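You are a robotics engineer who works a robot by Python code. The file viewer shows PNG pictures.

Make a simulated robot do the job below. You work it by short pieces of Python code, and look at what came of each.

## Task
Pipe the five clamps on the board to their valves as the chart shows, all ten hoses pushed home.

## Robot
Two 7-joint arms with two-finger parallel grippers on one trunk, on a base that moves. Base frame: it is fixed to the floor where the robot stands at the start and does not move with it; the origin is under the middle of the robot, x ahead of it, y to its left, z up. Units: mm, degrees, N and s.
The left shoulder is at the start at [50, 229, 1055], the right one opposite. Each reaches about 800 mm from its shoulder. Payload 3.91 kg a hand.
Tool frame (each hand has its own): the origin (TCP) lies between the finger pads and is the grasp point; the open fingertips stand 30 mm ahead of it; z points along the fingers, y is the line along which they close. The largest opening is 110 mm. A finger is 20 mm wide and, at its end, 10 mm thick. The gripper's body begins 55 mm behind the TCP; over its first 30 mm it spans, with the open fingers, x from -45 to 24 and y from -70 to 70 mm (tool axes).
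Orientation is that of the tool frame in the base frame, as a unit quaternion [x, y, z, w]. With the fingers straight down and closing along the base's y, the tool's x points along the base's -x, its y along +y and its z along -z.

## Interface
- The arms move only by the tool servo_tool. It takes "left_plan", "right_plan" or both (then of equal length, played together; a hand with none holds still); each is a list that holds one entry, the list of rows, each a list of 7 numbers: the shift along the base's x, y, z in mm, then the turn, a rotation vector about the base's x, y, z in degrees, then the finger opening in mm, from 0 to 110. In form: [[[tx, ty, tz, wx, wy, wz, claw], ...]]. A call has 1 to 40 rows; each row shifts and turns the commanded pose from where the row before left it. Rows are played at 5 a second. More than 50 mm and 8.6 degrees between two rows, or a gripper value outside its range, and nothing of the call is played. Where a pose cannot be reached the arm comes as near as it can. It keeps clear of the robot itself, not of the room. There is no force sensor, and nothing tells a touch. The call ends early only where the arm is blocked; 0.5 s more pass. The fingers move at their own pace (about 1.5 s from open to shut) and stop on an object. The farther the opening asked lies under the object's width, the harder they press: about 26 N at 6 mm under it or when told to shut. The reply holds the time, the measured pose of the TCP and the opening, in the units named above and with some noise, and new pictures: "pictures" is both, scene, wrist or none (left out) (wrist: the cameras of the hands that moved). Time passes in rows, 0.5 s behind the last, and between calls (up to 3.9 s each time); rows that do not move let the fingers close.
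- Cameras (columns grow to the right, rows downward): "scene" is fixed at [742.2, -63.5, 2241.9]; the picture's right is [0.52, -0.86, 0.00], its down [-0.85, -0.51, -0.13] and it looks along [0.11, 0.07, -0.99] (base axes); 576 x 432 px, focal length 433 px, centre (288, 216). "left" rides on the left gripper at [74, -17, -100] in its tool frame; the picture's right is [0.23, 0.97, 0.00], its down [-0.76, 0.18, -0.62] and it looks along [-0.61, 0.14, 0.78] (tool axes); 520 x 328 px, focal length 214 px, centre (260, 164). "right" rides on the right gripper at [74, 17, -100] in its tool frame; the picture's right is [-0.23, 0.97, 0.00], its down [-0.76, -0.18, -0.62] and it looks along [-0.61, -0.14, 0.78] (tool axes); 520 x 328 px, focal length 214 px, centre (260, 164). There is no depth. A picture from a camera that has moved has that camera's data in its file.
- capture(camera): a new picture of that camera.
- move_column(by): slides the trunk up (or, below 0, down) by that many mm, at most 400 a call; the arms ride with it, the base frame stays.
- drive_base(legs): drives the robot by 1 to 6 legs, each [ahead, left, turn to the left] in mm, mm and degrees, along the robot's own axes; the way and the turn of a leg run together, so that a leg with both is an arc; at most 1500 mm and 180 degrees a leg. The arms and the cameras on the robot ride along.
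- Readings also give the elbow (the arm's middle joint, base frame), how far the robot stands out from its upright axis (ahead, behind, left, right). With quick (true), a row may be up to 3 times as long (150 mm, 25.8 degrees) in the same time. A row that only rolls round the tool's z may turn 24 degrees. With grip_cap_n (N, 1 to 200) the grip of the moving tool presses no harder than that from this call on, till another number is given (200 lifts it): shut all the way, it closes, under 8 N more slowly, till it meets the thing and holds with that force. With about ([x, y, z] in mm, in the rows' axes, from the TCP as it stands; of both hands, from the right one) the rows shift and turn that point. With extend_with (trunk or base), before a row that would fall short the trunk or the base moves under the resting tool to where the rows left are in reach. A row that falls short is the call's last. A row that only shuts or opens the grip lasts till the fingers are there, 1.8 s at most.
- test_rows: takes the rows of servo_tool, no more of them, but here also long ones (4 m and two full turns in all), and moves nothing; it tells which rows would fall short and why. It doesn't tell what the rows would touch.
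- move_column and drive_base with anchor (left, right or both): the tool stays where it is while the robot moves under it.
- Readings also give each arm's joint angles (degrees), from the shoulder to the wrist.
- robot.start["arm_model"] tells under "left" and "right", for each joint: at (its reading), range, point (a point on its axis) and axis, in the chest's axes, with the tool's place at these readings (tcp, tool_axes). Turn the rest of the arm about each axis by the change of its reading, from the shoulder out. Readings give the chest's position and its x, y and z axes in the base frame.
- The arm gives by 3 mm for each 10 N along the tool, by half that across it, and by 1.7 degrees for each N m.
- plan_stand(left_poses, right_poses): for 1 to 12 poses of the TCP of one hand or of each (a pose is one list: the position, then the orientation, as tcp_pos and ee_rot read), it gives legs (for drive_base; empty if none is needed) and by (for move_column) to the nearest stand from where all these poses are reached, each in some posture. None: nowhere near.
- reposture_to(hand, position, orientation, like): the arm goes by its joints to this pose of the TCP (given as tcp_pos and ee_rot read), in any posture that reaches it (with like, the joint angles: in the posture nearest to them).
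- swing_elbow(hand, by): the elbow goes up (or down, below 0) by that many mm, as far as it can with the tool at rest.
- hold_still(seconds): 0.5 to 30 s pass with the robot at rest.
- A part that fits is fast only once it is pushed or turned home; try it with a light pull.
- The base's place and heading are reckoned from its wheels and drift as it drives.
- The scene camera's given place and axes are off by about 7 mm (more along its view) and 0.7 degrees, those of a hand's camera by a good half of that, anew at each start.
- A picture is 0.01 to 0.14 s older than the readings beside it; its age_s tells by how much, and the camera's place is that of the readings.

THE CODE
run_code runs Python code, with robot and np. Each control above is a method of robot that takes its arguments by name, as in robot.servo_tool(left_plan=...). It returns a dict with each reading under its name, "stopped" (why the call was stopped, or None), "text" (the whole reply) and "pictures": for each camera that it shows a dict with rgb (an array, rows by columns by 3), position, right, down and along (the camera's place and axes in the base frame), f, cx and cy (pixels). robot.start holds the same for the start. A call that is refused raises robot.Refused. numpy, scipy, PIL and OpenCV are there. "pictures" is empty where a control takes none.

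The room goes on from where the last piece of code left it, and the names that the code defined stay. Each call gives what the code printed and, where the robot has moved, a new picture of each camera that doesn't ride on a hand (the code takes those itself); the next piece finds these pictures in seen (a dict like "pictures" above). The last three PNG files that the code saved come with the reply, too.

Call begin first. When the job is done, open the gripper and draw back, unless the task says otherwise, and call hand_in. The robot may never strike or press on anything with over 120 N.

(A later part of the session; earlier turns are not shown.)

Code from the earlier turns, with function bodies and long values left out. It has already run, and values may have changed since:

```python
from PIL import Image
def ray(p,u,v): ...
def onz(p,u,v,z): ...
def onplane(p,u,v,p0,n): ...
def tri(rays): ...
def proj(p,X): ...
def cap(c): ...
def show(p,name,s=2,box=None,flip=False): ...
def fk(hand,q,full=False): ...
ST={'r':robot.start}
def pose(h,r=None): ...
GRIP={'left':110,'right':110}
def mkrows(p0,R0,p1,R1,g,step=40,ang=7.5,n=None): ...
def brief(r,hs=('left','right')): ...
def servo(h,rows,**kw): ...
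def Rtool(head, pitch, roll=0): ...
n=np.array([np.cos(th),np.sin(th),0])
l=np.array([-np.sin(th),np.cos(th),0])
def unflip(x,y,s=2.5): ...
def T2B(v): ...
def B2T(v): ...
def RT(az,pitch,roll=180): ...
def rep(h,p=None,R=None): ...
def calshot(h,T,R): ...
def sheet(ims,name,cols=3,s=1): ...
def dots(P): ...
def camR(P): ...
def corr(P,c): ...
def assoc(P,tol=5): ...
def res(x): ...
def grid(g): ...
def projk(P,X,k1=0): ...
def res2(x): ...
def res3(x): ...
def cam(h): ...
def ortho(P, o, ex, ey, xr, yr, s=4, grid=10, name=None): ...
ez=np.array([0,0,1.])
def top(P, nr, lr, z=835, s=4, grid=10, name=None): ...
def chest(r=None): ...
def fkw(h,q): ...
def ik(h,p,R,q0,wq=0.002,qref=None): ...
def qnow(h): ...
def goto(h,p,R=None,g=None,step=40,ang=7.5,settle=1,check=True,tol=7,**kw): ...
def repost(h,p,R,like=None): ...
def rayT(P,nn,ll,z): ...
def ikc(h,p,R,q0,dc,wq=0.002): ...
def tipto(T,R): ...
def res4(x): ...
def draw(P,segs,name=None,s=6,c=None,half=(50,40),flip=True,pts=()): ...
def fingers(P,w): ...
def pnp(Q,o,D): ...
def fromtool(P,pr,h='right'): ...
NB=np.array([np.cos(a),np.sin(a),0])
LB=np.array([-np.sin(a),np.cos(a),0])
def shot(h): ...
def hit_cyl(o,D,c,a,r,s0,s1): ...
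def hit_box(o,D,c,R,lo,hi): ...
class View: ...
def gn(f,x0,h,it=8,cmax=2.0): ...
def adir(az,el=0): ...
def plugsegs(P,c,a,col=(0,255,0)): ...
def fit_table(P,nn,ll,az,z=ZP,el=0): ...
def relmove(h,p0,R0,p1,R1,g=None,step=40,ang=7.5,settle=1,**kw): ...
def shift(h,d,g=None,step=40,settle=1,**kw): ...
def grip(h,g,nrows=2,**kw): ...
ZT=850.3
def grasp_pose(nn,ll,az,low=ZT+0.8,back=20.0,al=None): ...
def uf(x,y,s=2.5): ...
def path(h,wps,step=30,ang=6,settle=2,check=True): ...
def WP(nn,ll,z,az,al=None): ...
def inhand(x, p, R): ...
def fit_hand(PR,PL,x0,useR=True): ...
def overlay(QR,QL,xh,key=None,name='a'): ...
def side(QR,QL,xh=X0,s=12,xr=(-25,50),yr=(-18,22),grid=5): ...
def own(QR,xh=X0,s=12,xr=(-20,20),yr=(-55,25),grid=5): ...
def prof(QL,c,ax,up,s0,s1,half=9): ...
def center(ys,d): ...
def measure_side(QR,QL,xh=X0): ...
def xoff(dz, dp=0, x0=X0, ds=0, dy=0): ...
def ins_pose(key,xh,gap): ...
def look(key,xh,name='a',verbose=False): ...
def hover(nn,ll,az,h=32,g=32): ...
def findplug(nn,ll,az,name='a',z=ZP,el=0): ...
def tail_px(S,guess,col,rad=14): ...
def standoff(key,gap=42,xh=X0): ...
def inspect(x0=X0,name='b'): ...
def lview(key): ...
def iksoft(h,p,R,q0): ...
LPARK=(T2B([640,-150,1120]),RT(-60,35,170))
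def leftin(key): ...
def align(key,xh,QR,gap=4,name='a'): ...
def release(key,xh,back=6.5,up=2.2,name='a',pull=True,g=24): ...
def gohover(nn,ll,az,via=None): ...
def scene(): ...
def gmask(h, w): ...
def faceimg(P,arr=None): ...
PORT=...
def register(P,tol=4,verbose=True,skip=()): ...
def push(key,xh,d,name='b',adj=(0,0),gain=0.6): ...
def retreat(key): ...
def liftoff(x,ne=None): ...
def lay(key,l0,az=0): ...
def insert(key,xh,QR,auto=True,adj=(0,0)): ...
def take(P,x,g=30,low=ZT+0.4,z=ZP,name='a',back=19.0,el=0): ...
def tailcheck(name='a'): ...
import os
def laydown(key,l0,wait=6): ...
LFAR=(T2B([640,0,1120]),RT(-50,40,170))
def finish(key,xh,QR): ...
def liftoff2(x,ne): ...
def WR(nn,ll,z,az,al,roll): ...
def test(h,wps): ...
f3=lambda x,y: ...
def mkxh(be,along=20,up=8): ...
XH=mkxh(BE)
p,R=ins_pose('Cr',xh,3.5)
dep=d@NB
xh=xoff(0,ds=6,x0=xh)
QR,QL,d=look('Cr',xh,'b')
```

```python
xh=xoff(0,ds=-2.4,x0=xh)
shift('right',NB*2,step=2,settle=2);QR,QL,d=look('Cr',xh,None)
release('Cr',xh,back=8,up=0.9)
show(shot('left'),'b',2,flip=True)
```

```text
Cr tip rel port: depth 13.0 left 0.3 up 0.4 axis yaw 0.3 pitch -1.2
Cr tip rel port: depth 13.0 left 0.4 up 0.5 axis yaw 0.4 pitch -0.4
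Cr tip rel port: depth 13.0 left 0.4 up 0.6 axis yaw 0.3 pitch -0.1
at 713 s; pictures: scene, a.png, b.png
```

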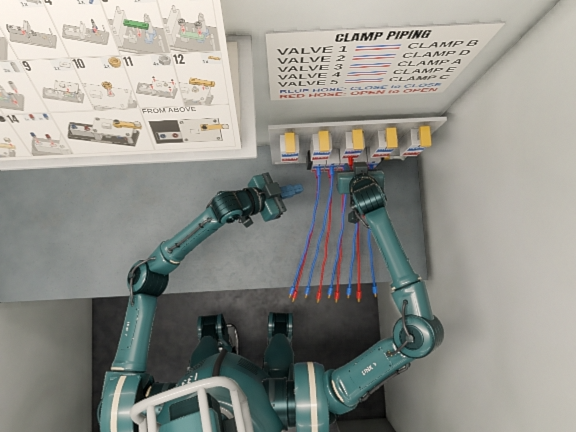

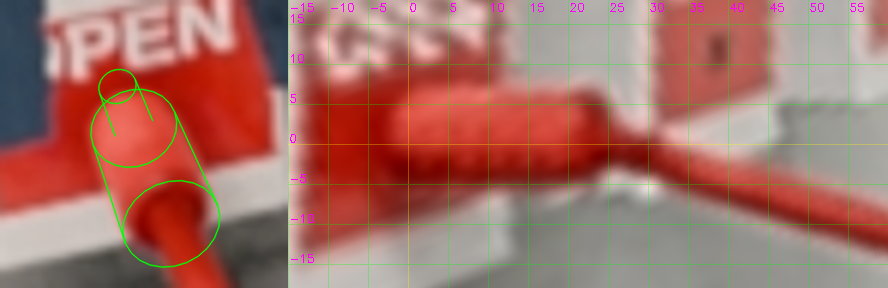

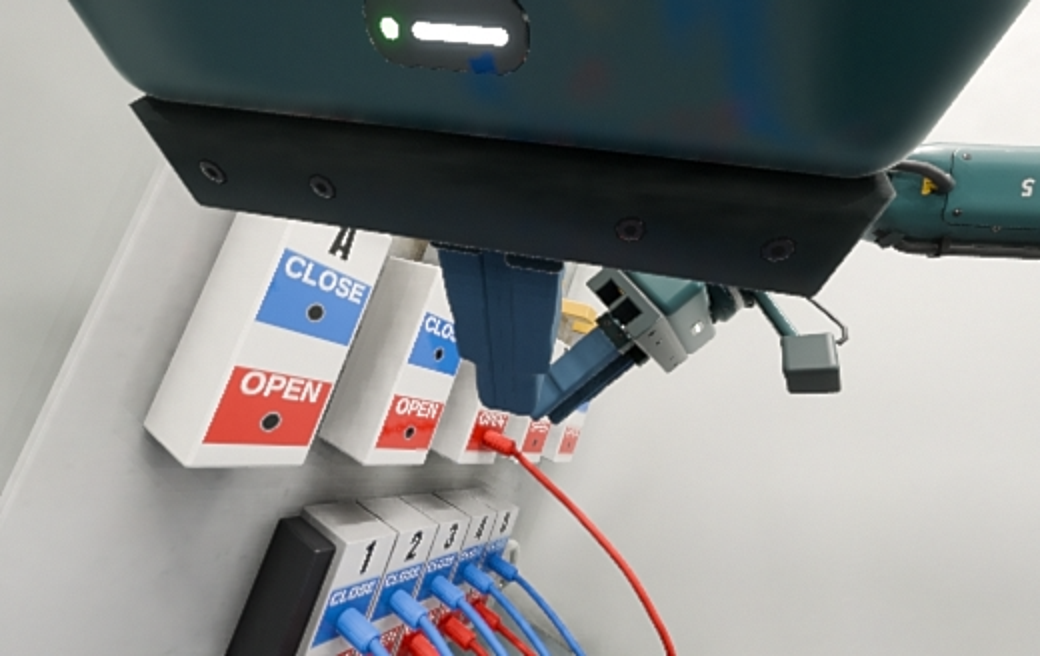

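```python
path('left',[(T2B([700,-380,1130]),RT(-72,30,170)),(T2B([690,-300,1070]),RT(-75,30,170))],step=45)
path('right',[WP(760,-660,1180,0),WP(620,-600,1200,0,55)],step=30)
show(shot('left'),'b',2,flip=True)
path('left',[LPARK,LFAR],step=45)
p,R=WP(620,-600,1200,0,55)
q2,e=iksoft('right',p,R,np.array([130,60,-100,110,90,-90,40.]));q=qnow('right');print(q2.round(0),e)
for t in np.linspace(0,1,7):
    T_,_,P_,_=fkw('right',q*(1-t)+q2*t);print(B2T(T_).round(0),B2T(P_[3]).round(0),B2T(P_[5]).round(0))
```

```text
left T[ 689.1 -301.6 1070.6] w 0.0 q [54.5, 33.3, -47.1, 110.4, 81.7, -59.5, -4.7] elT [ 499.   82. 1031.] err [-0.9 -1.6  0.6] rot [-0.2  0.   0.2]
right T[ 606.  -600.4 1224.9] w 23.5 q [3.3, 119.4, 29.3, 125.4, -72.3, 71.4, -132.7] elT [ 274. -797. 1333.] err [ 3.2 -0.4  0.3] rot [-0.1  0.  -0.1]
left T[ 641.2    0.1 1117.2] w 0.0 q [34.7, 96.2, -24.8, 120.3, 121.2, -50.3, -18.9] elT [ 278.  239. 1206.] err [ 1.2  0.1 -2.8] rot [ 0.2 -0.1 -0.2]
[130.  73. -88. 126.  96. -95.  53.] 0.0002955109326223046
[ 605. -603. 1225.] [ 274. -798. 1336.] [ 497. -602. 1381.]
[ 595. -545. 1288.] [ 234. -819. 1290.] [ 473. -659. 1378.]
[ 594. -561. 1397.] [ 227. -834. 1239.] [ 462. -694. 1363.]
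[ 619. -635. 1446.] [ 249. -842. 1200.] [ 469. -701. 1349.]
[ 666. -668. 1398.] [ 288. -843. 1186.] [ 483. -681. 1348.]
[ 675. -632. 1303.] [ 326. -837. 1203.] [ 494. -644. 1361.]
[ 603. -600. 1225.] [ 348. -825. 1245.] [ 494. -600. 1380.]
at 720 s; pictures: scene, b.png
```

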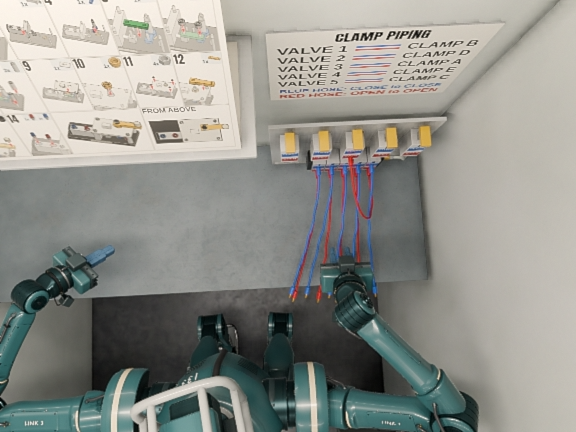

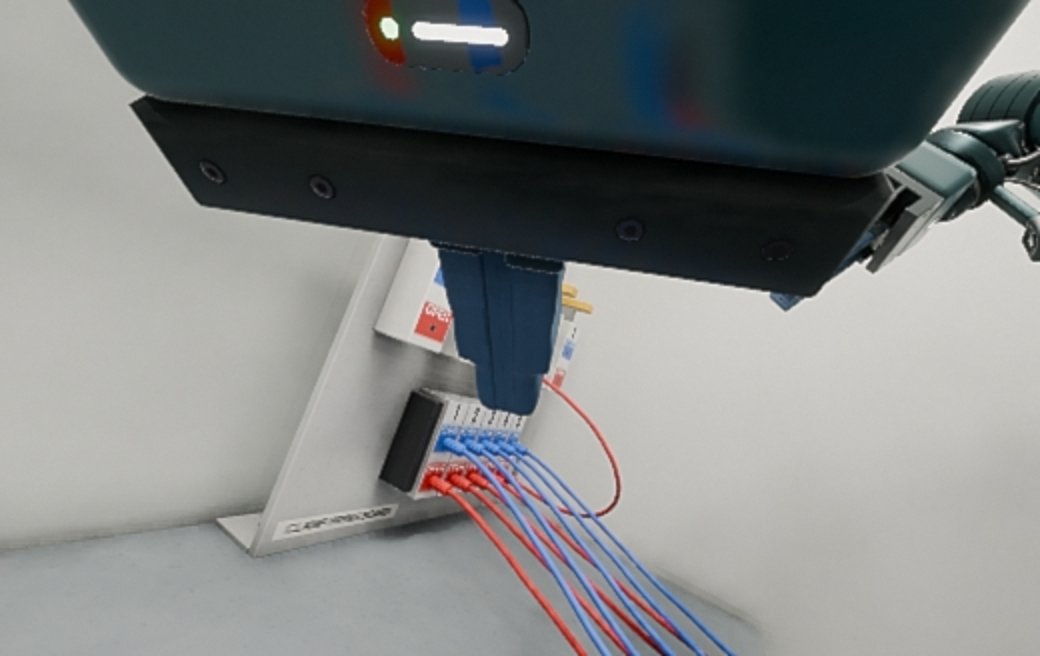

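```python
repost('right',p,R,q2)
GRIP['right']=34
wps=[WP(580,-660,1100,60,65),WP(540,-720,1000,120,75),WP(510,-745,930,178,80),WP(510,-745,885,180,82)]
test('right',wps)
path('right',wps,step=35,ang=8)
ST['r']=robot.hold_still(seconds=0.5);PA=shot('right');show(PA,'a',2,flip=True)
```

```text
right T[ 602.6 -598.3 1224.4] w 23.5 q [125.9, 73.0, -82.5, 125.5, 95.2, -96.5, 52.1] elT [ 352. -821. 1238.] err [-0.2  1.7 -0.2] rot [-0.1 -0.1  0.2]
every row is in reach
right T[ 513.3 -748.1  913.5] w 33.5 q [84.4, 94.2, -98.2, 116.7, 87.2, -84.9, -157.7] elT [ 263. -841. 1169.] err [-0.9 -3.1 -1.2] rot [-0.  -0.1 -0. ]
at 731 s; pictures: scene, a.png
```

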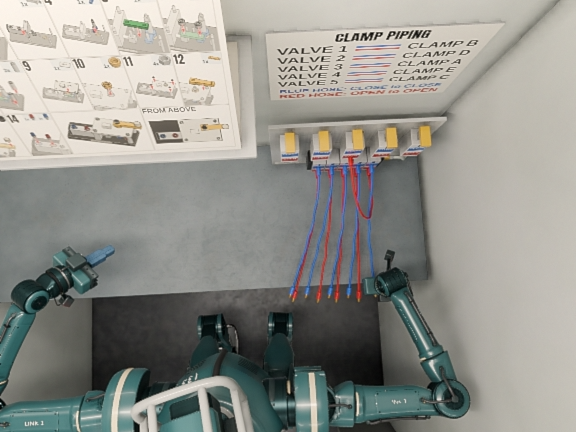

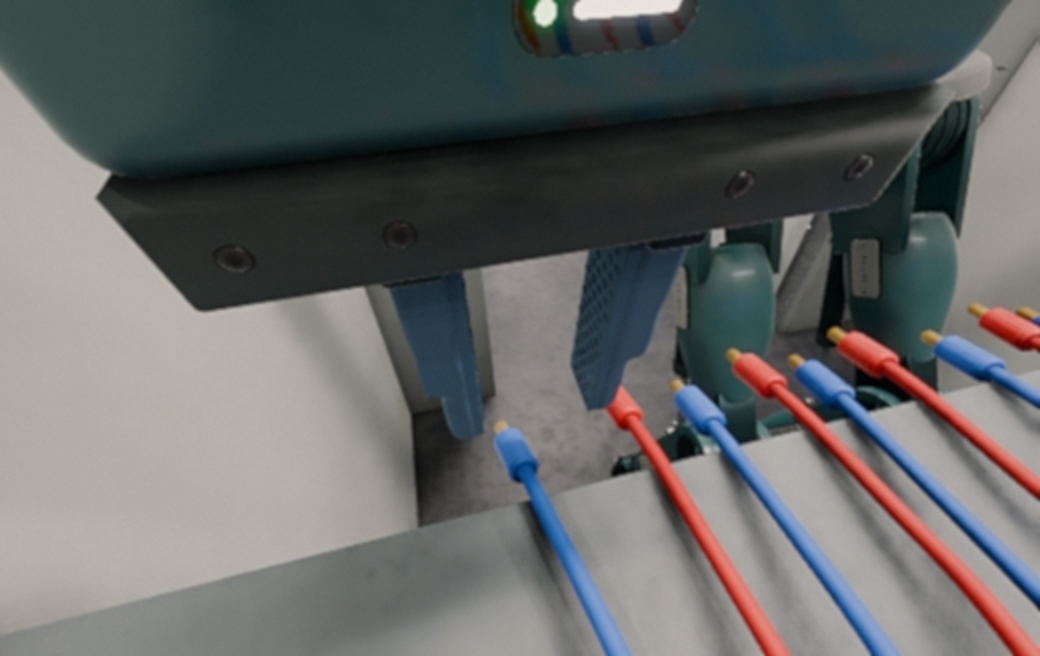

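```python
def fit3d(Ps,x0,verbose=True):
    x=np.array(x0,float)  # n,l,z,az,el
    for marg,bl in ((9,1.8),(4,0.9)):
        vs=[View(P,T2B(x[:3]),adir(x[3],x[4]),bl,marg=marg,srange=(-30,14)) for P in Ps]
        f=lambda x:np.concatenate([v.res(T2B(x[:3]),adir(x[3],x[4])) for v in vs]+[[(x[4]-x0[4])/3,(x[2]-x0[2])/2]])
        x,c=gn(f,x,[.4,.4,.4,1.2,1.2])
    if verbose: print('fit3d',x,round(c,2))
    return x
def showfit(Ps,x,name='a'):
    sheet([draw(P,plugsegs(P,T2B(x[:3]),adir(x[3],x[4])),None,6,half=(30,30)) for P in Ps],name,len(Ps))
shift('right',l*75+ez*0,step=25,settle=2);PB=shot('right')
shift('right',-l*130,step=25,settle=2);PC=shot('right')
for P_ in (PA,): print(B2T(onz(P_,*uf(523,468,2),846)),B2T(onz(P_,*uf(500,425,2),832)))
x3=fit3d([PA,PB,PC],[496,-748,837,180,-23]);showfit([PA,PB,PC],x3)
```

```text
[ 514.14 -753.17  846.  ] [ 482.59 -757.29  832.  ]
fit3d [ 496.7  -755.3   838.37  187.19  -24.92] 0.43
at 734 s; pictures: scene, a.png
```

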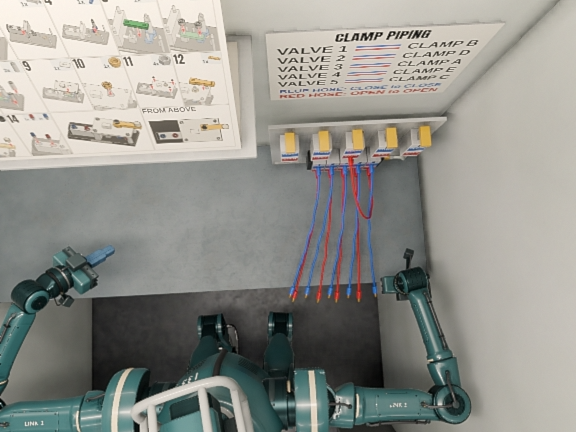

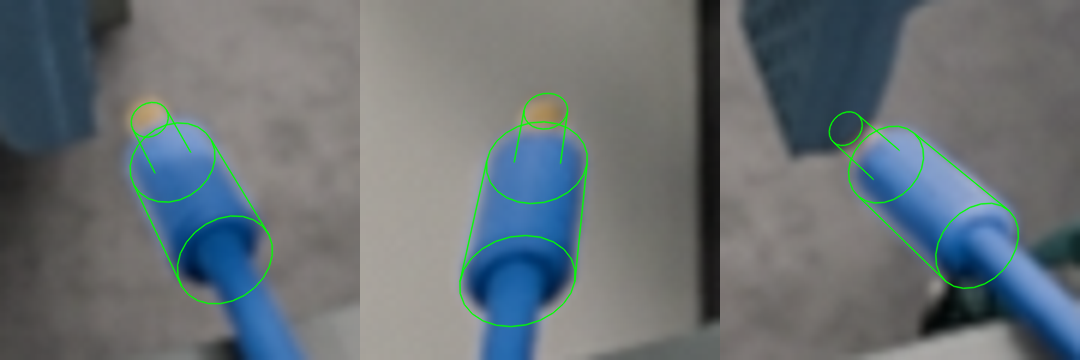

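```python
print('edge',B2T(onz(PA,*uf(470,516,2),ZT)),B2T(onz(PA,*uf(600,483,2),ZT)))
XF=mkxh(58,21.3,7.3)
def take3(x3,P,g=25,az=None,name='b',xf=XF):
    az=x3[3] if az is None else az
    R=RT(az,xf[3]-x3[4]);p=T2B(x3[:3])-R@xf[:3]
    relmove('right',P['tp'],P['tR'],p+ez*28,R,g=g,step=20)
    P=shot('right');relmove('right',P['tp'],P['tR'],p+ez*14,R,step=8)
    P=shot('right');v=View(P,T2B(x3[:3]),adir(x3[3],x3[4]),0.9,fing=(P['tp'],P['tR'],g+2),marg=4,srange=(-30,10))
    y,c=gn(lambda y:v.res(T2B([y[0],y[1],x3[2]]),adir(x3[3],x3[4])),x3[:2],[.4,.4]);print('refit',y-x3[:2],round(c,2))
    if np.abs(y-x3[:2]).max()<3: p=p+T2B([*(y-x3[:2])*0.6,0])
    relmove('right',P['tp'],P['tR'],p,R,step=7)
    P=shot('right');e=P['tp']-p;print('at grasp err',B2T(e))
    if np.linalg.norm(e)>1.5: shift('right',-e*0.7);P=shot('right')
    c,a=inhand(xf,P['tp'],P['tR']);i1=draw(P,plugsegs(P,c,a),None,4,c=proj(P,c-a*18),half=(40,35))
    grip('right',0,2);print('width',ST['r']['right_width'])
    shift('right',ez*40+n*6,step=12)
    P=shot('right');c,a=inhand(xf,P['tp'],P['tR']);i2=draw(P,plugsegs(P,c,a),None,4,c=proj(P,c-a*18),half=(40,35))
    sheet([i1,i2],name,2)
    if not 10<ST['r']['right_width']<13: raise RuntimeError('grip width')
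take3(x3,PC,az=183)
```

```text
edge [ 529.98 -776.46  850.3 ] [ 529.52 -726.82  850.3 ]
refit [-1.3  -0.25] 0.52
at grasp err [-0.3   0.13  0.11]
width 11.5
at 739 s; pictures: scene, b.png
```

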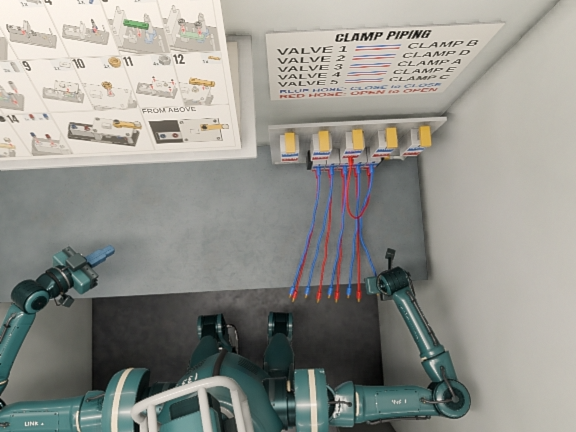

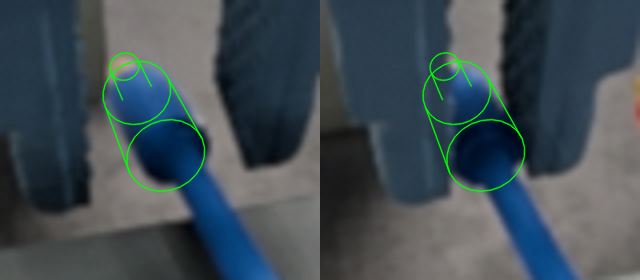

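```python
LWATCH=(T2B([690,-290,1090]),RT(-78,15,170))
path('left',[LPARK,LWATCH],step=45)
def snap():
    P=shot('left');return P['rgb'][::-1,::-1][110:328,150:480].copy()
ims=[]
path('right',[WP(520,-755,960,180,72),WP(545,-750,1070,170,58)],step=18);ims.append(snap())
path('right',[WP(590,-700,1120,120,55),WP(640,-660,1150,75,55)],step=18,ang=6);ims.append(snap())
path('right',[WP(700,-650,1160,30,56),WP(750,-660,1150,0,58)],step=18,ang=6);ims.append(snap())
sheet(ims,'a',3,1.5)
```

```text
left T[ 689.9 -290.5 1093. ] w 0.0 q [44.9, 32.6, -36.6, 110.4, 91.2, -53.1, -18.1] elT [475.  80. 992.] err [-0.1 -0.5  3. ] rot [-0.1  0.2  0.4]
right T[ 559.9 -753.5 1094.6] w 11.5 q [143.1, 65.7, -145.5, 88.3, 121.4, -115.4, -156.3] elT [ 363. -808. 1272.] err [-0.7 -0.7 -0.8] rot [-0.3 -0.1  0.1]
right T[ 636.1 -675.9 1177.5] w 11.5 q [140.4, 76.9, -120.0, 92.3, 132.0, -89.9, -56.2] elT [ 329. -832. 1230.] err [0.5 0.7 2.9] rot [ 0.4 -0.4  0.3]
right T[ 733.3 -660.7 1174.2] w 11.5 q [138.9, 63.6, -121.7, 100.6, 94.9, -72.5, 33.9] elT [ 375. -805. 1280.] err [-0.8 -0.7 -1.2] rot [ 0.2  0.1 -0. ]
at 751 s; pictures: scene, a.png
```

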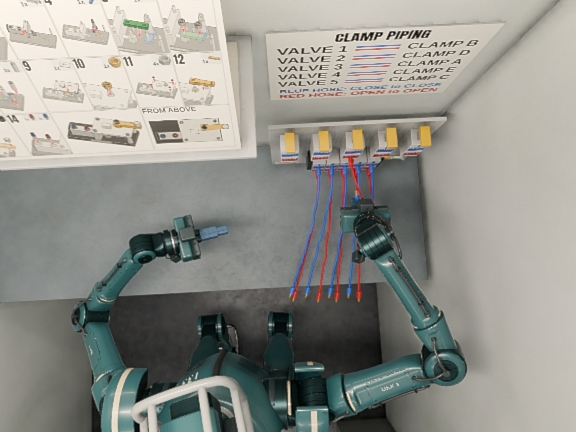

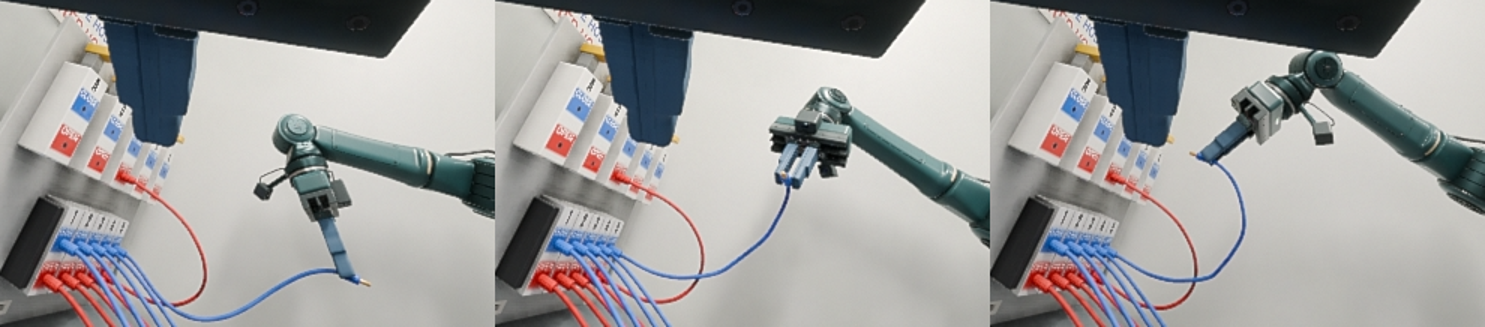

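```python
path('right',[standoff('Cb',42,XF)],step=15)
path('left',[lview('Cb')],step=40)
QR,QL=inspect(XF)
```

```text
right T[ 799.2 -663.1 1144.4] w 11.5 q [128.1, 55.3, -120.2, 86.9, 96.0, -64.9, 28.5] elT [ 425. -781. 1282.] err [ 0.2 -0.5 -0.9] rot [ 0.2  0.1 -0.1]
left T[ 785.  -496.1 1182.7] w 0.0 q [81.5, -6.0, -50.9, 62.0, 74.9, -60.8, -4.5] elT [ 576. -127. 1138.] err [ 0.   0.5 -1.2] rot [-0.1 -0.2  0. ]
reg left 27 [ 1.74  0.32 -0.09] [-0.01  0.05  0.01] med px 0.08
reg right 38 [ 0.07  2.15 -0.89] [-0.05  0.29 -0.21] med px 0.15
side (stem, hose): ((-1.1999999999999644, 4.4), (-3.7999999999999545, 4.4))
at 755 s; pictures: scene, b.png
```

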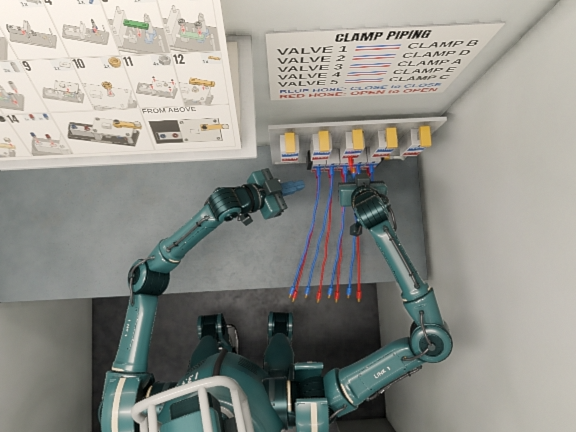

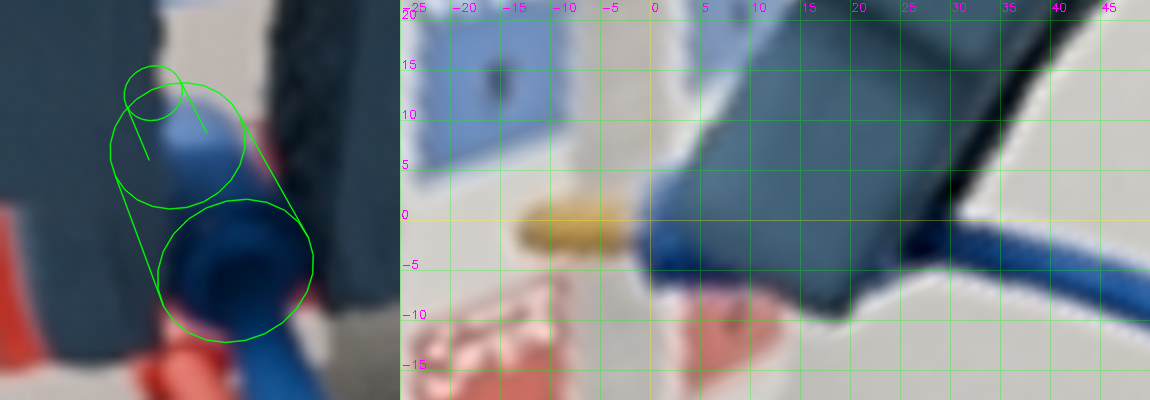

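```python
def retreat2(key):
    T=B2T(PORT[key]);p,R=lview(key);Tl=B2T(p)
    path('left',[(T2B([720,Tl[1]+110,Tl[2]+10]),R),LWATCH],step=45)
    path('right',[WP(790,T[1],1200,0),WP(660,max(T[1],-760),1210,0,55)],step=30,settle=0)
def finish2(key,xh,QR):
    ok=insert(key,xh,QR);print(ok)
    if not ok: raise RuntimeError('not seated')
    os.rename('a.png','seat.png');Image.open('seat.png').save('seat.png')
    retreat2(key)
    Image.fromarray(snap()).resize((660,436),Image.BICUBIC).save('b.png')
finish2('Cb',xoff(-0.8,dp=0.8,ds=-0.7,x0=XF),QR)
```

```text
Cb tip rel port: depth -2.8 left -0.5 up -0.2 axis yaw -0.2 pitch 0.3
Cb tip rel port: depth 3.0 left -0.0 up 0.4 axis yaw 0.3 pitch -0.2
Cb tip rel port: depth 13.0 left 0.0 up 0.1 axis yaw 0.2 pitch -0.8
Cb tip rel port: depth 13.1 left 0.0 up 0.2 axis yaw 0.2 pitch -0.1
Cb tip rel port: depth 13.1 left 0.1 up 0.2 axis yaw 0.2 pitch 0.4
True
left T[ 688.9 -291.2 1090.1] w 0.0 q [44.0, 32.3, -36.5, 110.0, 91.2, -53.3, -19.3] elT [468.  82. 996.] err [-1.1 -1.2  0.1] rot [0.2 0.2 0.2]
right T[ 643.6 -661.1 1235.4] w 23.8 q [149.2, 74.8, -113.4, 114.3, 95.3, -87.4, 37.9] elT [ 323. -826. 1256.] err [0.8 0.6 0.8] rot [-0.2 -0.3 -0.4]
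at 769 s; pictures: scene, seat.png, b.png
```

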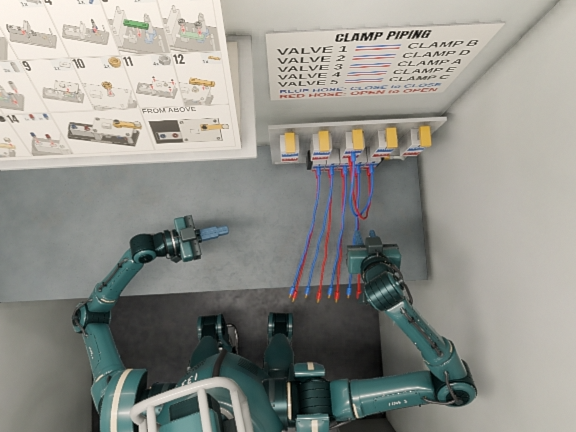

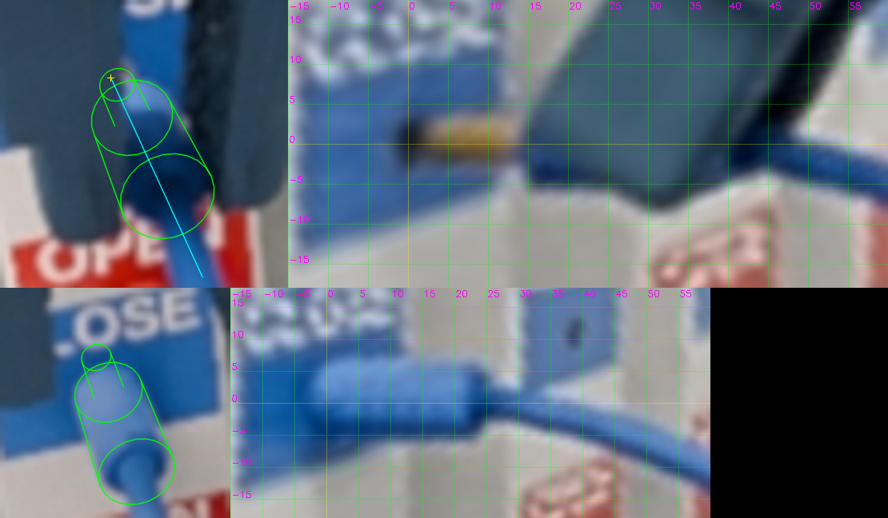

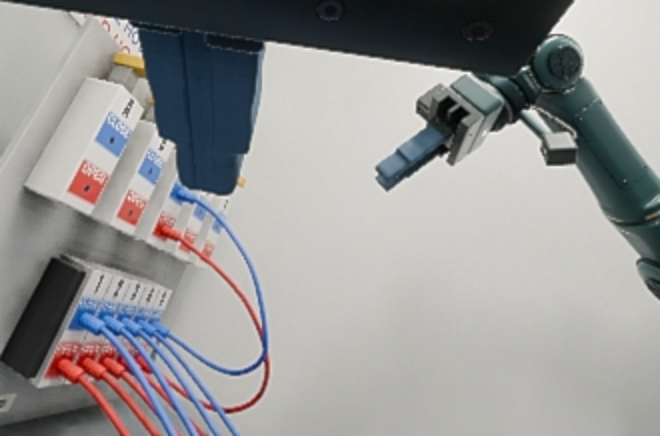

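```python
def survey(x0,offs=(70,-120)):
    nn,ll=x0[0]+14,x0[1];az=min(x0[3],181);GRIP['right']=34
    path('right',[WP(590,min(ll+50,-600),1110,60,62),WP(540,min(ll+20,-560),1000,120,75),WP(nn,ll,930,az-3,80),WP(nn,ll,885,az,82)],step=40,ang=8)
    Ps=[shot('right')]
    lat=np.cross(ez,-adir(az))
    for o in offs: shift('right',lat*o,step=25,settle=2);Ps.append(shot('right'))
    x3=fit3d(Ps,x0);showfit(Ps,x3)
    return x3,Ps
x3,Ps=survey([482,-701.5,834,180,-25])
```

```text
right T[ 499.2 -703.5  913.8] w 34.4 q [107.5, 93.5, -122.4, 124.9, 84.5, -85.0, -148.5] elT [ 266. -844. 1166.] err [-1.  -2.  -0.9] rot [ 0.  -0.1  0.1]
fit3d [ 482.27 -701.68  836.97  179.18  -22.15] 0.4
at 777 s; pictures: scene, a.png
```

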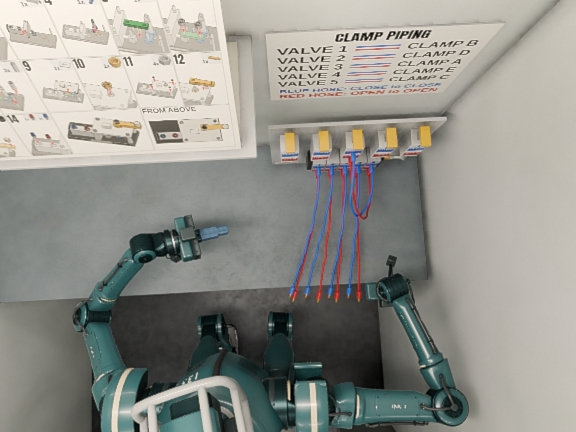

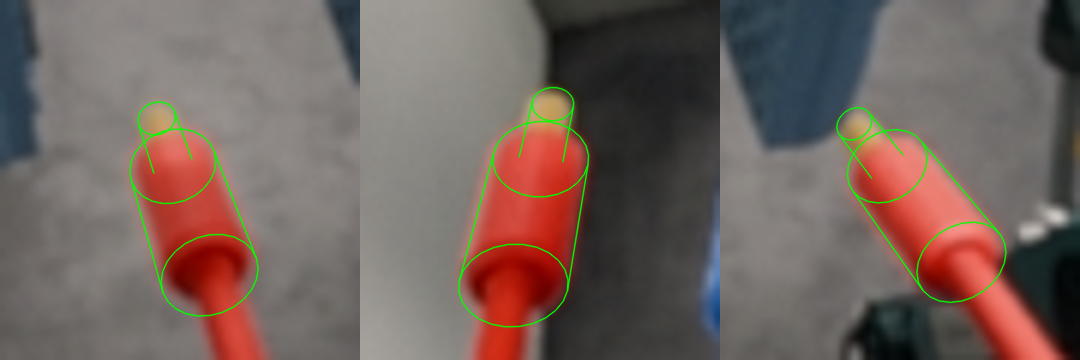

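```python
take3(x3,Ps[-1],g=24)
ims=[]
path('right',[WP(508,-702,960,180,76),WP(540,-705,1055,168,66)],step=18);ims.append(snap())
path('right',[WP(585,-685,1100,120,58),WP(620,-680,1120,75,55)],step=18,ang=6);ims.append(snap())
path('right',[WP(650,-730,1120,25,56),WP(690,-810,1110,0,58)],step=18,ang=6);ims.append(snap())
sheet(ims,'a',3,1.5)
```

```text
refit [-0.93 -0.55] 0.32
at grasp err [-0.34  0.25 -1.01]
width 11.5
right T[ 553.3 -710.3 1082.7] w 11.5 q [125.8, 75.2, -116.7, 101.2, 115.1, -115.4, -140.1] elT [ 350. -825. 1219.] err [ 1.4 -2.7  0.3] rot [-0.2 -0.   0.3]
right T[ 615.  -696.1 1144.9] w 11.6 q [131.4, 84.7, -111.3, 96.8, 126.5, -91.1, -57.3] elT [ 307. -840. 1199.] err [-0.5  0.5  0.3] rot [-0.2 -0.4 -0.3]
right T[ 674.9 -809.5 1133.9] w 11.5 q [125.9, 87.5, -104.9, 97.5, 89.3, -78.9, 9.6] elT [ 293. -841. 1189.] err [ 0.8  0.5 -1.5] rot [0.2 0.  0.1]
at 792 s; pictures: scene, b.png, a.png
```

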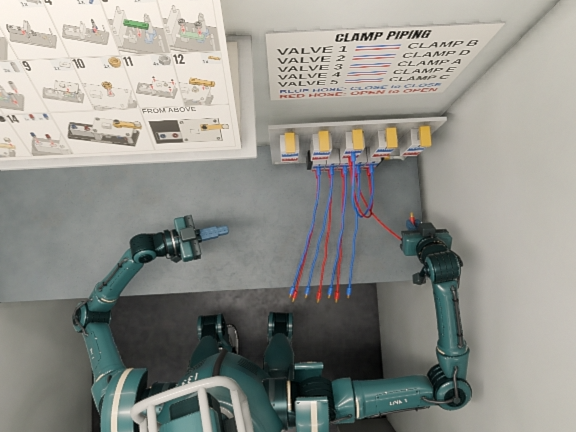

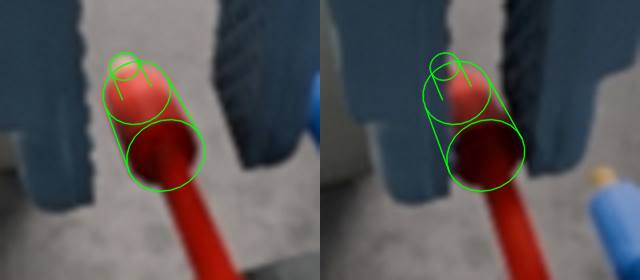

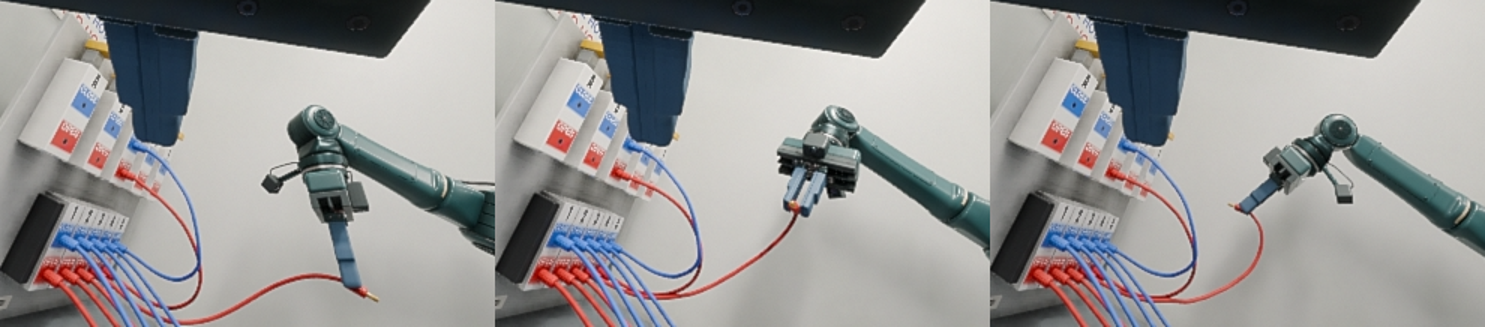

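```python
path('right',[standoff('Er',42,XF)],step=15)
path('left',[lview('Er')],step=40)
QR,QL=inspect(XF);show(QL,'a',2,flip=True)
```

```text
right T[ 799.5 -829.9 1097.2] w 11.5 q [112.5, 65.8, -108.0, 66.4, 98.2, -64.1, -1.3] elT [ 403. -807. 1224.] err [-1.3  0.6 -0.1] rot [ 0.3 -0.1 -0.3]
left T[ 786.3 -558.3 1135.7] w 0.0 q [79.2, -16.4, -51.9, 49.1, 71.2, -54.6, -9.8] elT [ 560. -180. 1130.] err [ 1.3  1.7 -0.2] rot [ 0.2 -0.1 -0.2]
reg left 17 [0.85 1.35 0.36] [ 0.04  0.01 -0.06] med px 0.1
reg right 12 [ 0.84  0.43 -0.6 ] [ 0.07  0.22 -0.09] med px 0.13
side (stem, hose): ((-0.8999999999999653, 5.0), (-2.099999999999961, 4.2))
at 798 s; pictures: scene, b.png, a.png
```

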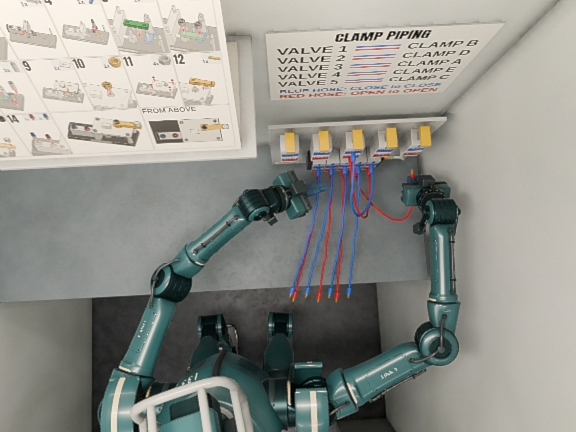

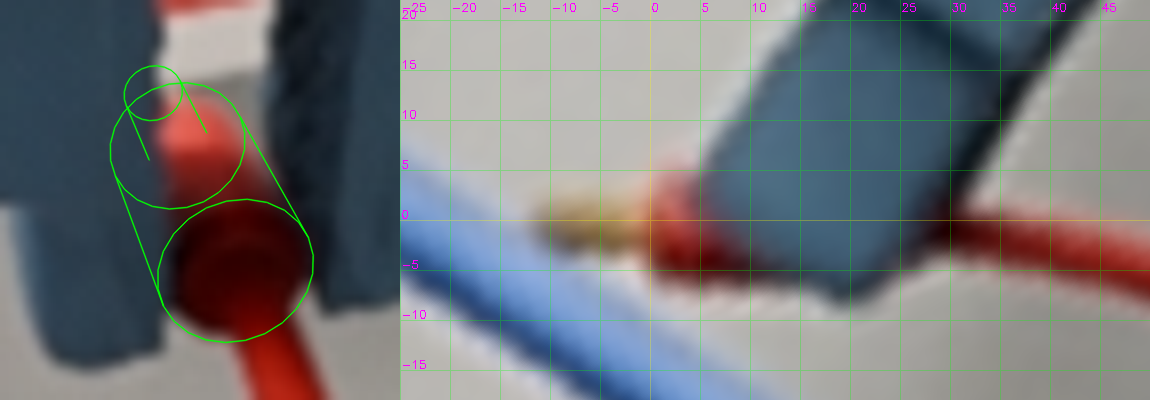

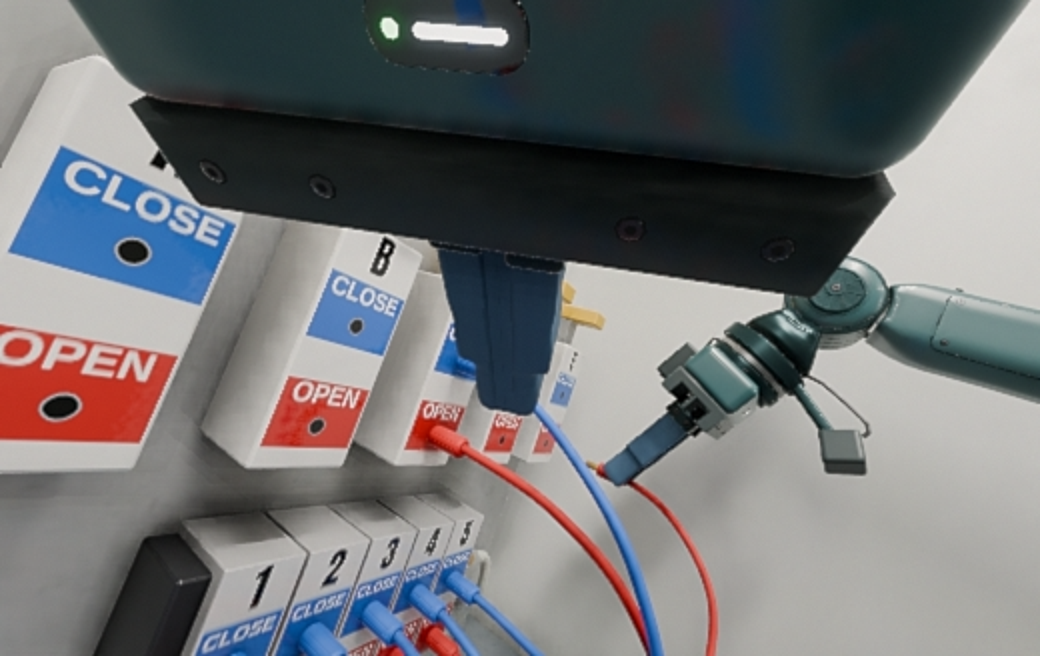

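```python
finish2('Er',xoff(-1.4,ds=-0.8,x0=XF),QR)
```

```text
Er tip rel port: depth -3.2 left -1.1 up 0.0 axis yaw 0.2 pitch 0.4
Er tip rel port: depth -3.1 left 0.0 up 0.1 axis yaw 0.2 pitch 0.4
Er tip rel port: depth 2.6 left 0.1 up -0.5 axis yaw 0.0 pitch 0.2
Er tip rel port: depth 12.5 left 0.2 up -0.4 axis yaw 0.2 pitch -0.6
Er tip rel port: depth 12.3 left -0.1 up -0.3 axis yaw 0.2 pitch 0.1
Er tip rel port: depth 12.3 left -0.0 up -0.3 axis yaw 0.2 pitch 0.3
True
left T[ 687.6 -295.2 1090.3] w 0.0 q [43.5, 31.9, -36.6, 110.3, 90.7, -52.9, -19.5] elT [471.  78. 992.] err [-2.4 -5.2  0.3] rot [-0.1 -0.1  0.1]
right T[ 641.4 -761.3 1234. ] w 23.5 q [133.8, 84.2, -96.0, 103.7, 91.5, -92.5, 19.0] elT [ 303. -840. 1211.] err [-1.4 -1.3 -0.6] rot [-0.4 -0.  -0.2]
at 819 s; pictures: scene, seat.png, b.png
```

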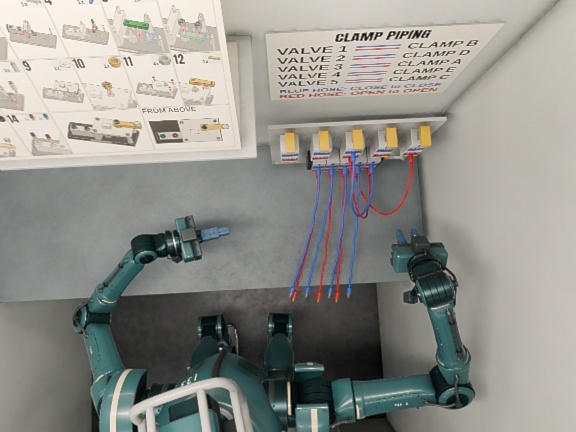

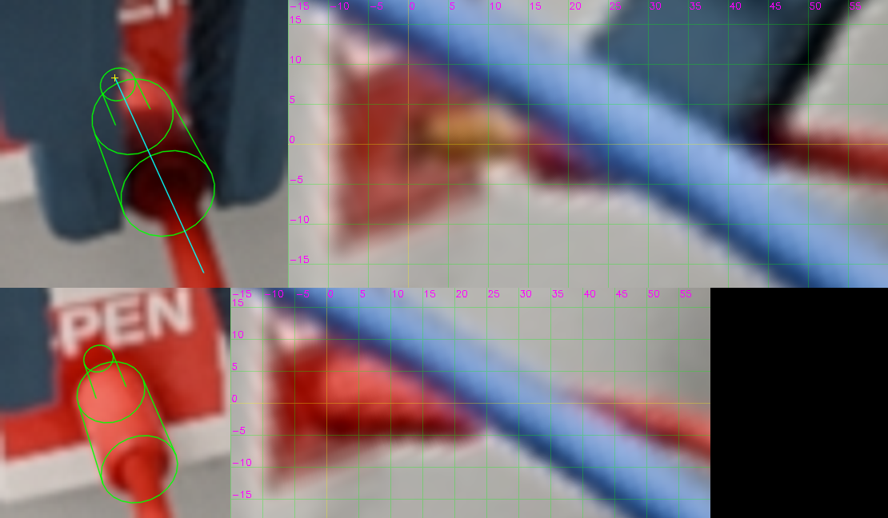

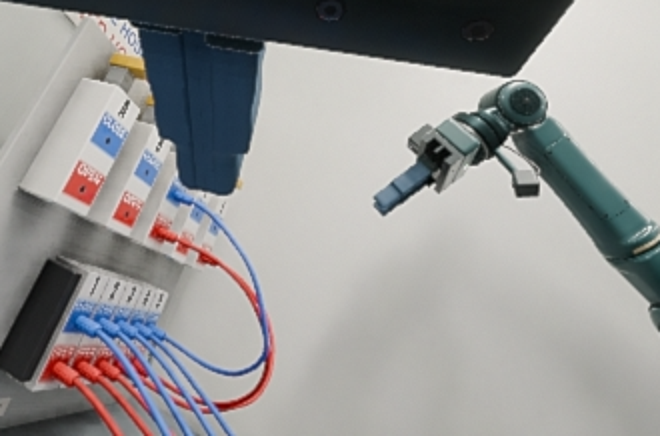

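```python
x3,Ps=survey([497,-668.5,838,171,-24])
```

```text
right T[ 516.7 -666.9  915.6] w 33.5 q [92.6, 86.1, -108.7, 124.9, 86.7, -82.5, -132.8] elT [ 304. -843. 1174.] err [1.6 2.3 0.9] rot [-0.3  0.1  0.2]
fit3d [ 496.47 -669.72  840.47  172.81  -23.83] 0.37
at 828 s; pictures: scene, a.png
```

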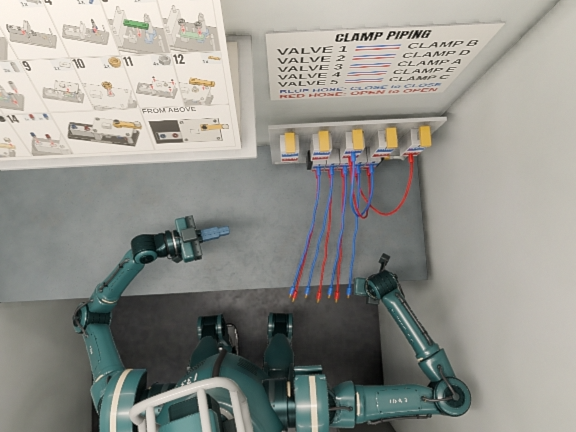

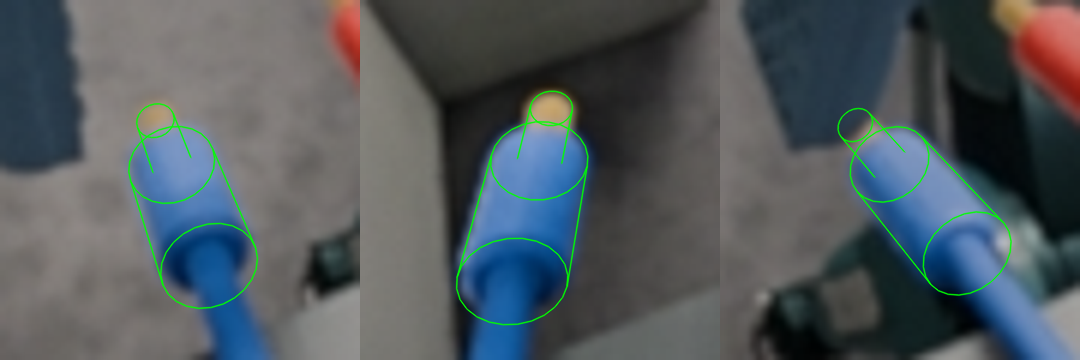

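```python
take3(x3,Ps[-1],g=24)
ims=[]
path('right',[WP(515,-675,960,174,76),WP(535,-690,1070,165,68)],step=18);ims.append(snap())
path('right',[WP(580,-685,1120,120,58),WP(625,-685,1150,75,55)],step=18,ang=6);ims.append(snap())
path('right',[WP(660,-740,1150,25,56),WP(720,-815,1145,0,58)],step=18,ang=6);ims.append(snap())
sheet(ims,'a',3,1.5)
```

```text
refit [-0.43  0.25] 0.33
at grasp err [ 0.25  0.55 -0.31]
width 11.7
right T[ 545.5 -692.6 1096.9] w 11.7 q [122.8, 76.8, -110.0, 105.2, 116.5, -115.6, -132.7] elT [ 346. -829. 1220.] err [-0.3  0.4 -0.9] rot [0.1 0.1 0.2]
right T[ 620.9 -700.5 1175. ] w 11.6 q [124.8, 82.2, -101.7, 92.5, 127.3, -94.9, -56.9] elT [ 319. -835. 1215.] err [0.3 1.1 0.4] rot [ 0.1 -0.1  0.2]
right T[ 706.  -815.7 1172.6] w 11.6 q [126.4, 79.5, -103.5, 87.7, 91.2, -81.0, 7.6] elT [ 328. -833. 1217.] err [ 1.9 -0.7  2.2] rot [-0.3  0.1 -0.2]
at 844 s; pictures: scene, b.png, a.png
```

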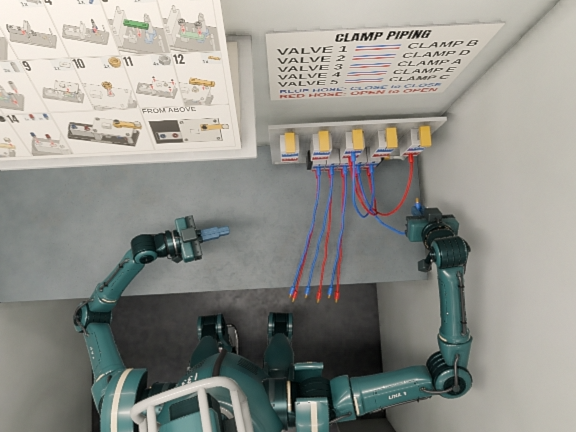

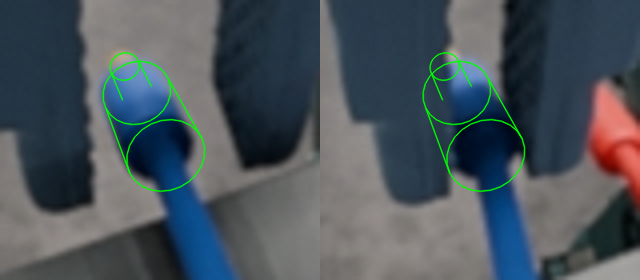

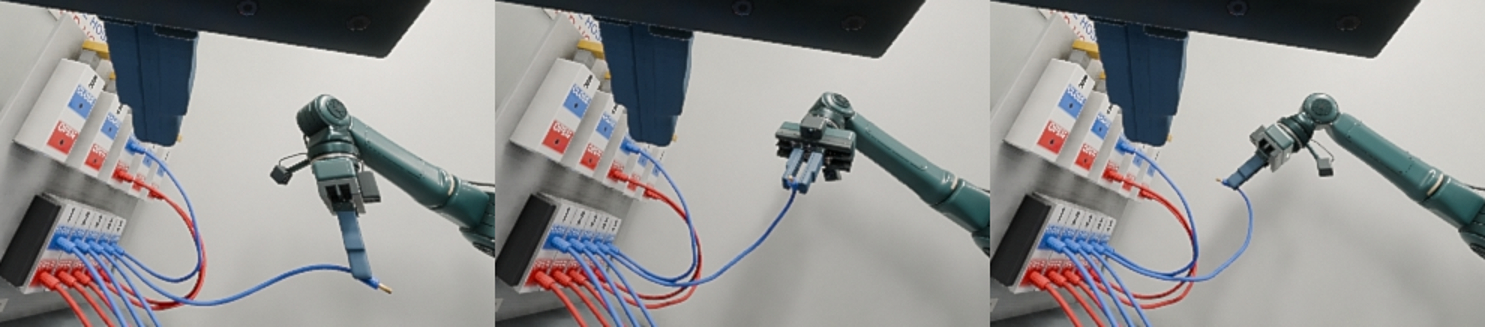

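```python
path('right',[standoff('Eb',42,XF)],step=15)
path('left',[lview('Eb')],step=40)
QR,QL=inspect(XF)
```

```text
right T[ 800. -829. 1145.] w 11.6 q [115.6, 63.5, -104.8, 62.9, 98.1, -70.8, -2.4] elT [ 408. -800. 1240.] err [-0.7  1.6 -0.3] rot [ 0.6  0.4 -0. ]
left T[ 786.  -557.  1184.2] w 0.0 q [84.9, -17.4, -49.9, 46.7, 72.9, -57.4, -8.2] elT [ 562. -185. 1163.] err [1.  3.  0.3] rot [-0.1  0.3  0.2]
reg left 19 [1.27 0.5  0.77] [ 0.08 -0.02 -0.07] med px 0.07
reg right 14 [-0.14  0.8  -0.42] [-0.01 -0.09 -0.03] med px 0.17
side (stem, hose): ((3.1530333899354446e-14, 4.800000000000001), (-4.699999999999951, 4.6000000000000005))
at 849 s; pictures: scene, b.png
```

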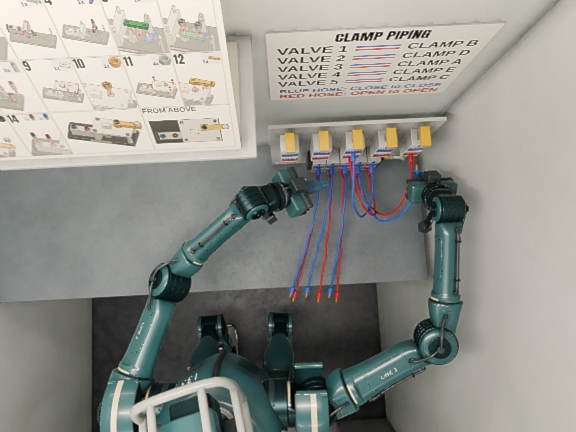

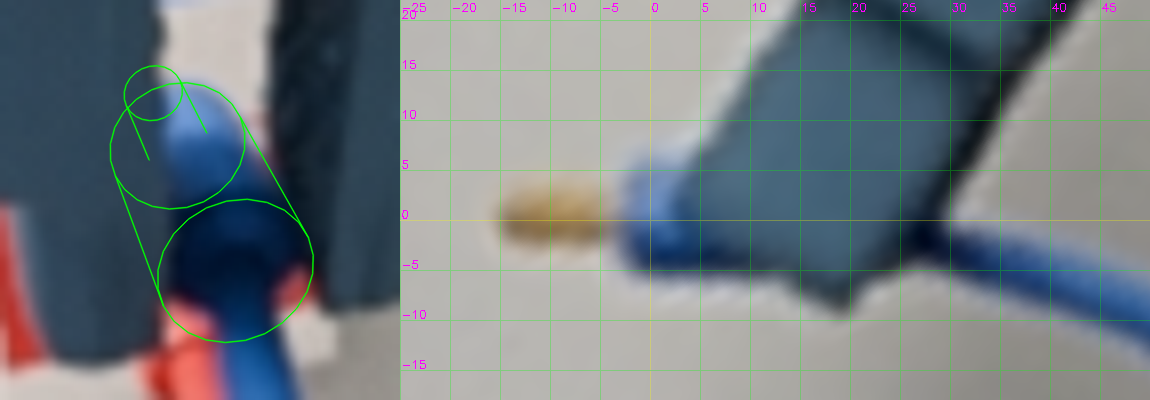

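```python
finish2('Eb',xoff(-0.2,dp=1.2,ds=1.0,x0=XF),QR)
S=scene();top(S,(440,620),(-700,-440),842,4,20,'c');
```

```text
Eb tip rel port: depth -3.3 left -0.0 up -0.1 axis yaw -0.0 pitch 0.2
Eb tip rel port: depth 3.0 left -0.2 up -0.2 axis yaw -0.1 pitch -0.2
Eb tip rel port: depth 13.2 left -0.1 up -0.7 axis yaw 0.2 pitch -0.9
Eb tip rel port: depth 13.1 left -0.1 up -0.6 axis yaw 0.2 pitch -0.3
Eb tip rel port: depth 13.3 left -0.1 up -0.5 axis yaw 0.1 pitch 0.1
True
left T[ 693.3 -291.7 1091.8] w 0.0 q [44.1, 31.5, -35.9, 109.1, 91.4, -53.9, -20.0] elT [474.  78. 996.] err [ 3.3 -1.7  1.8] rot [-0.2 -0.1 -0. ]
right T[ 645.7 -757.9 1232.9] w 23.5 q [135.0, 83.1, -96.9, 103.1, 91.5, -92.7, 19.5] elT [ 308. -838. 1210.] err [ 2.9  2.1 -1.7] rot [-0.5 -0.1 -0.2]
at 862 s; pictures: scene, seat.png, b.png, c.png
```

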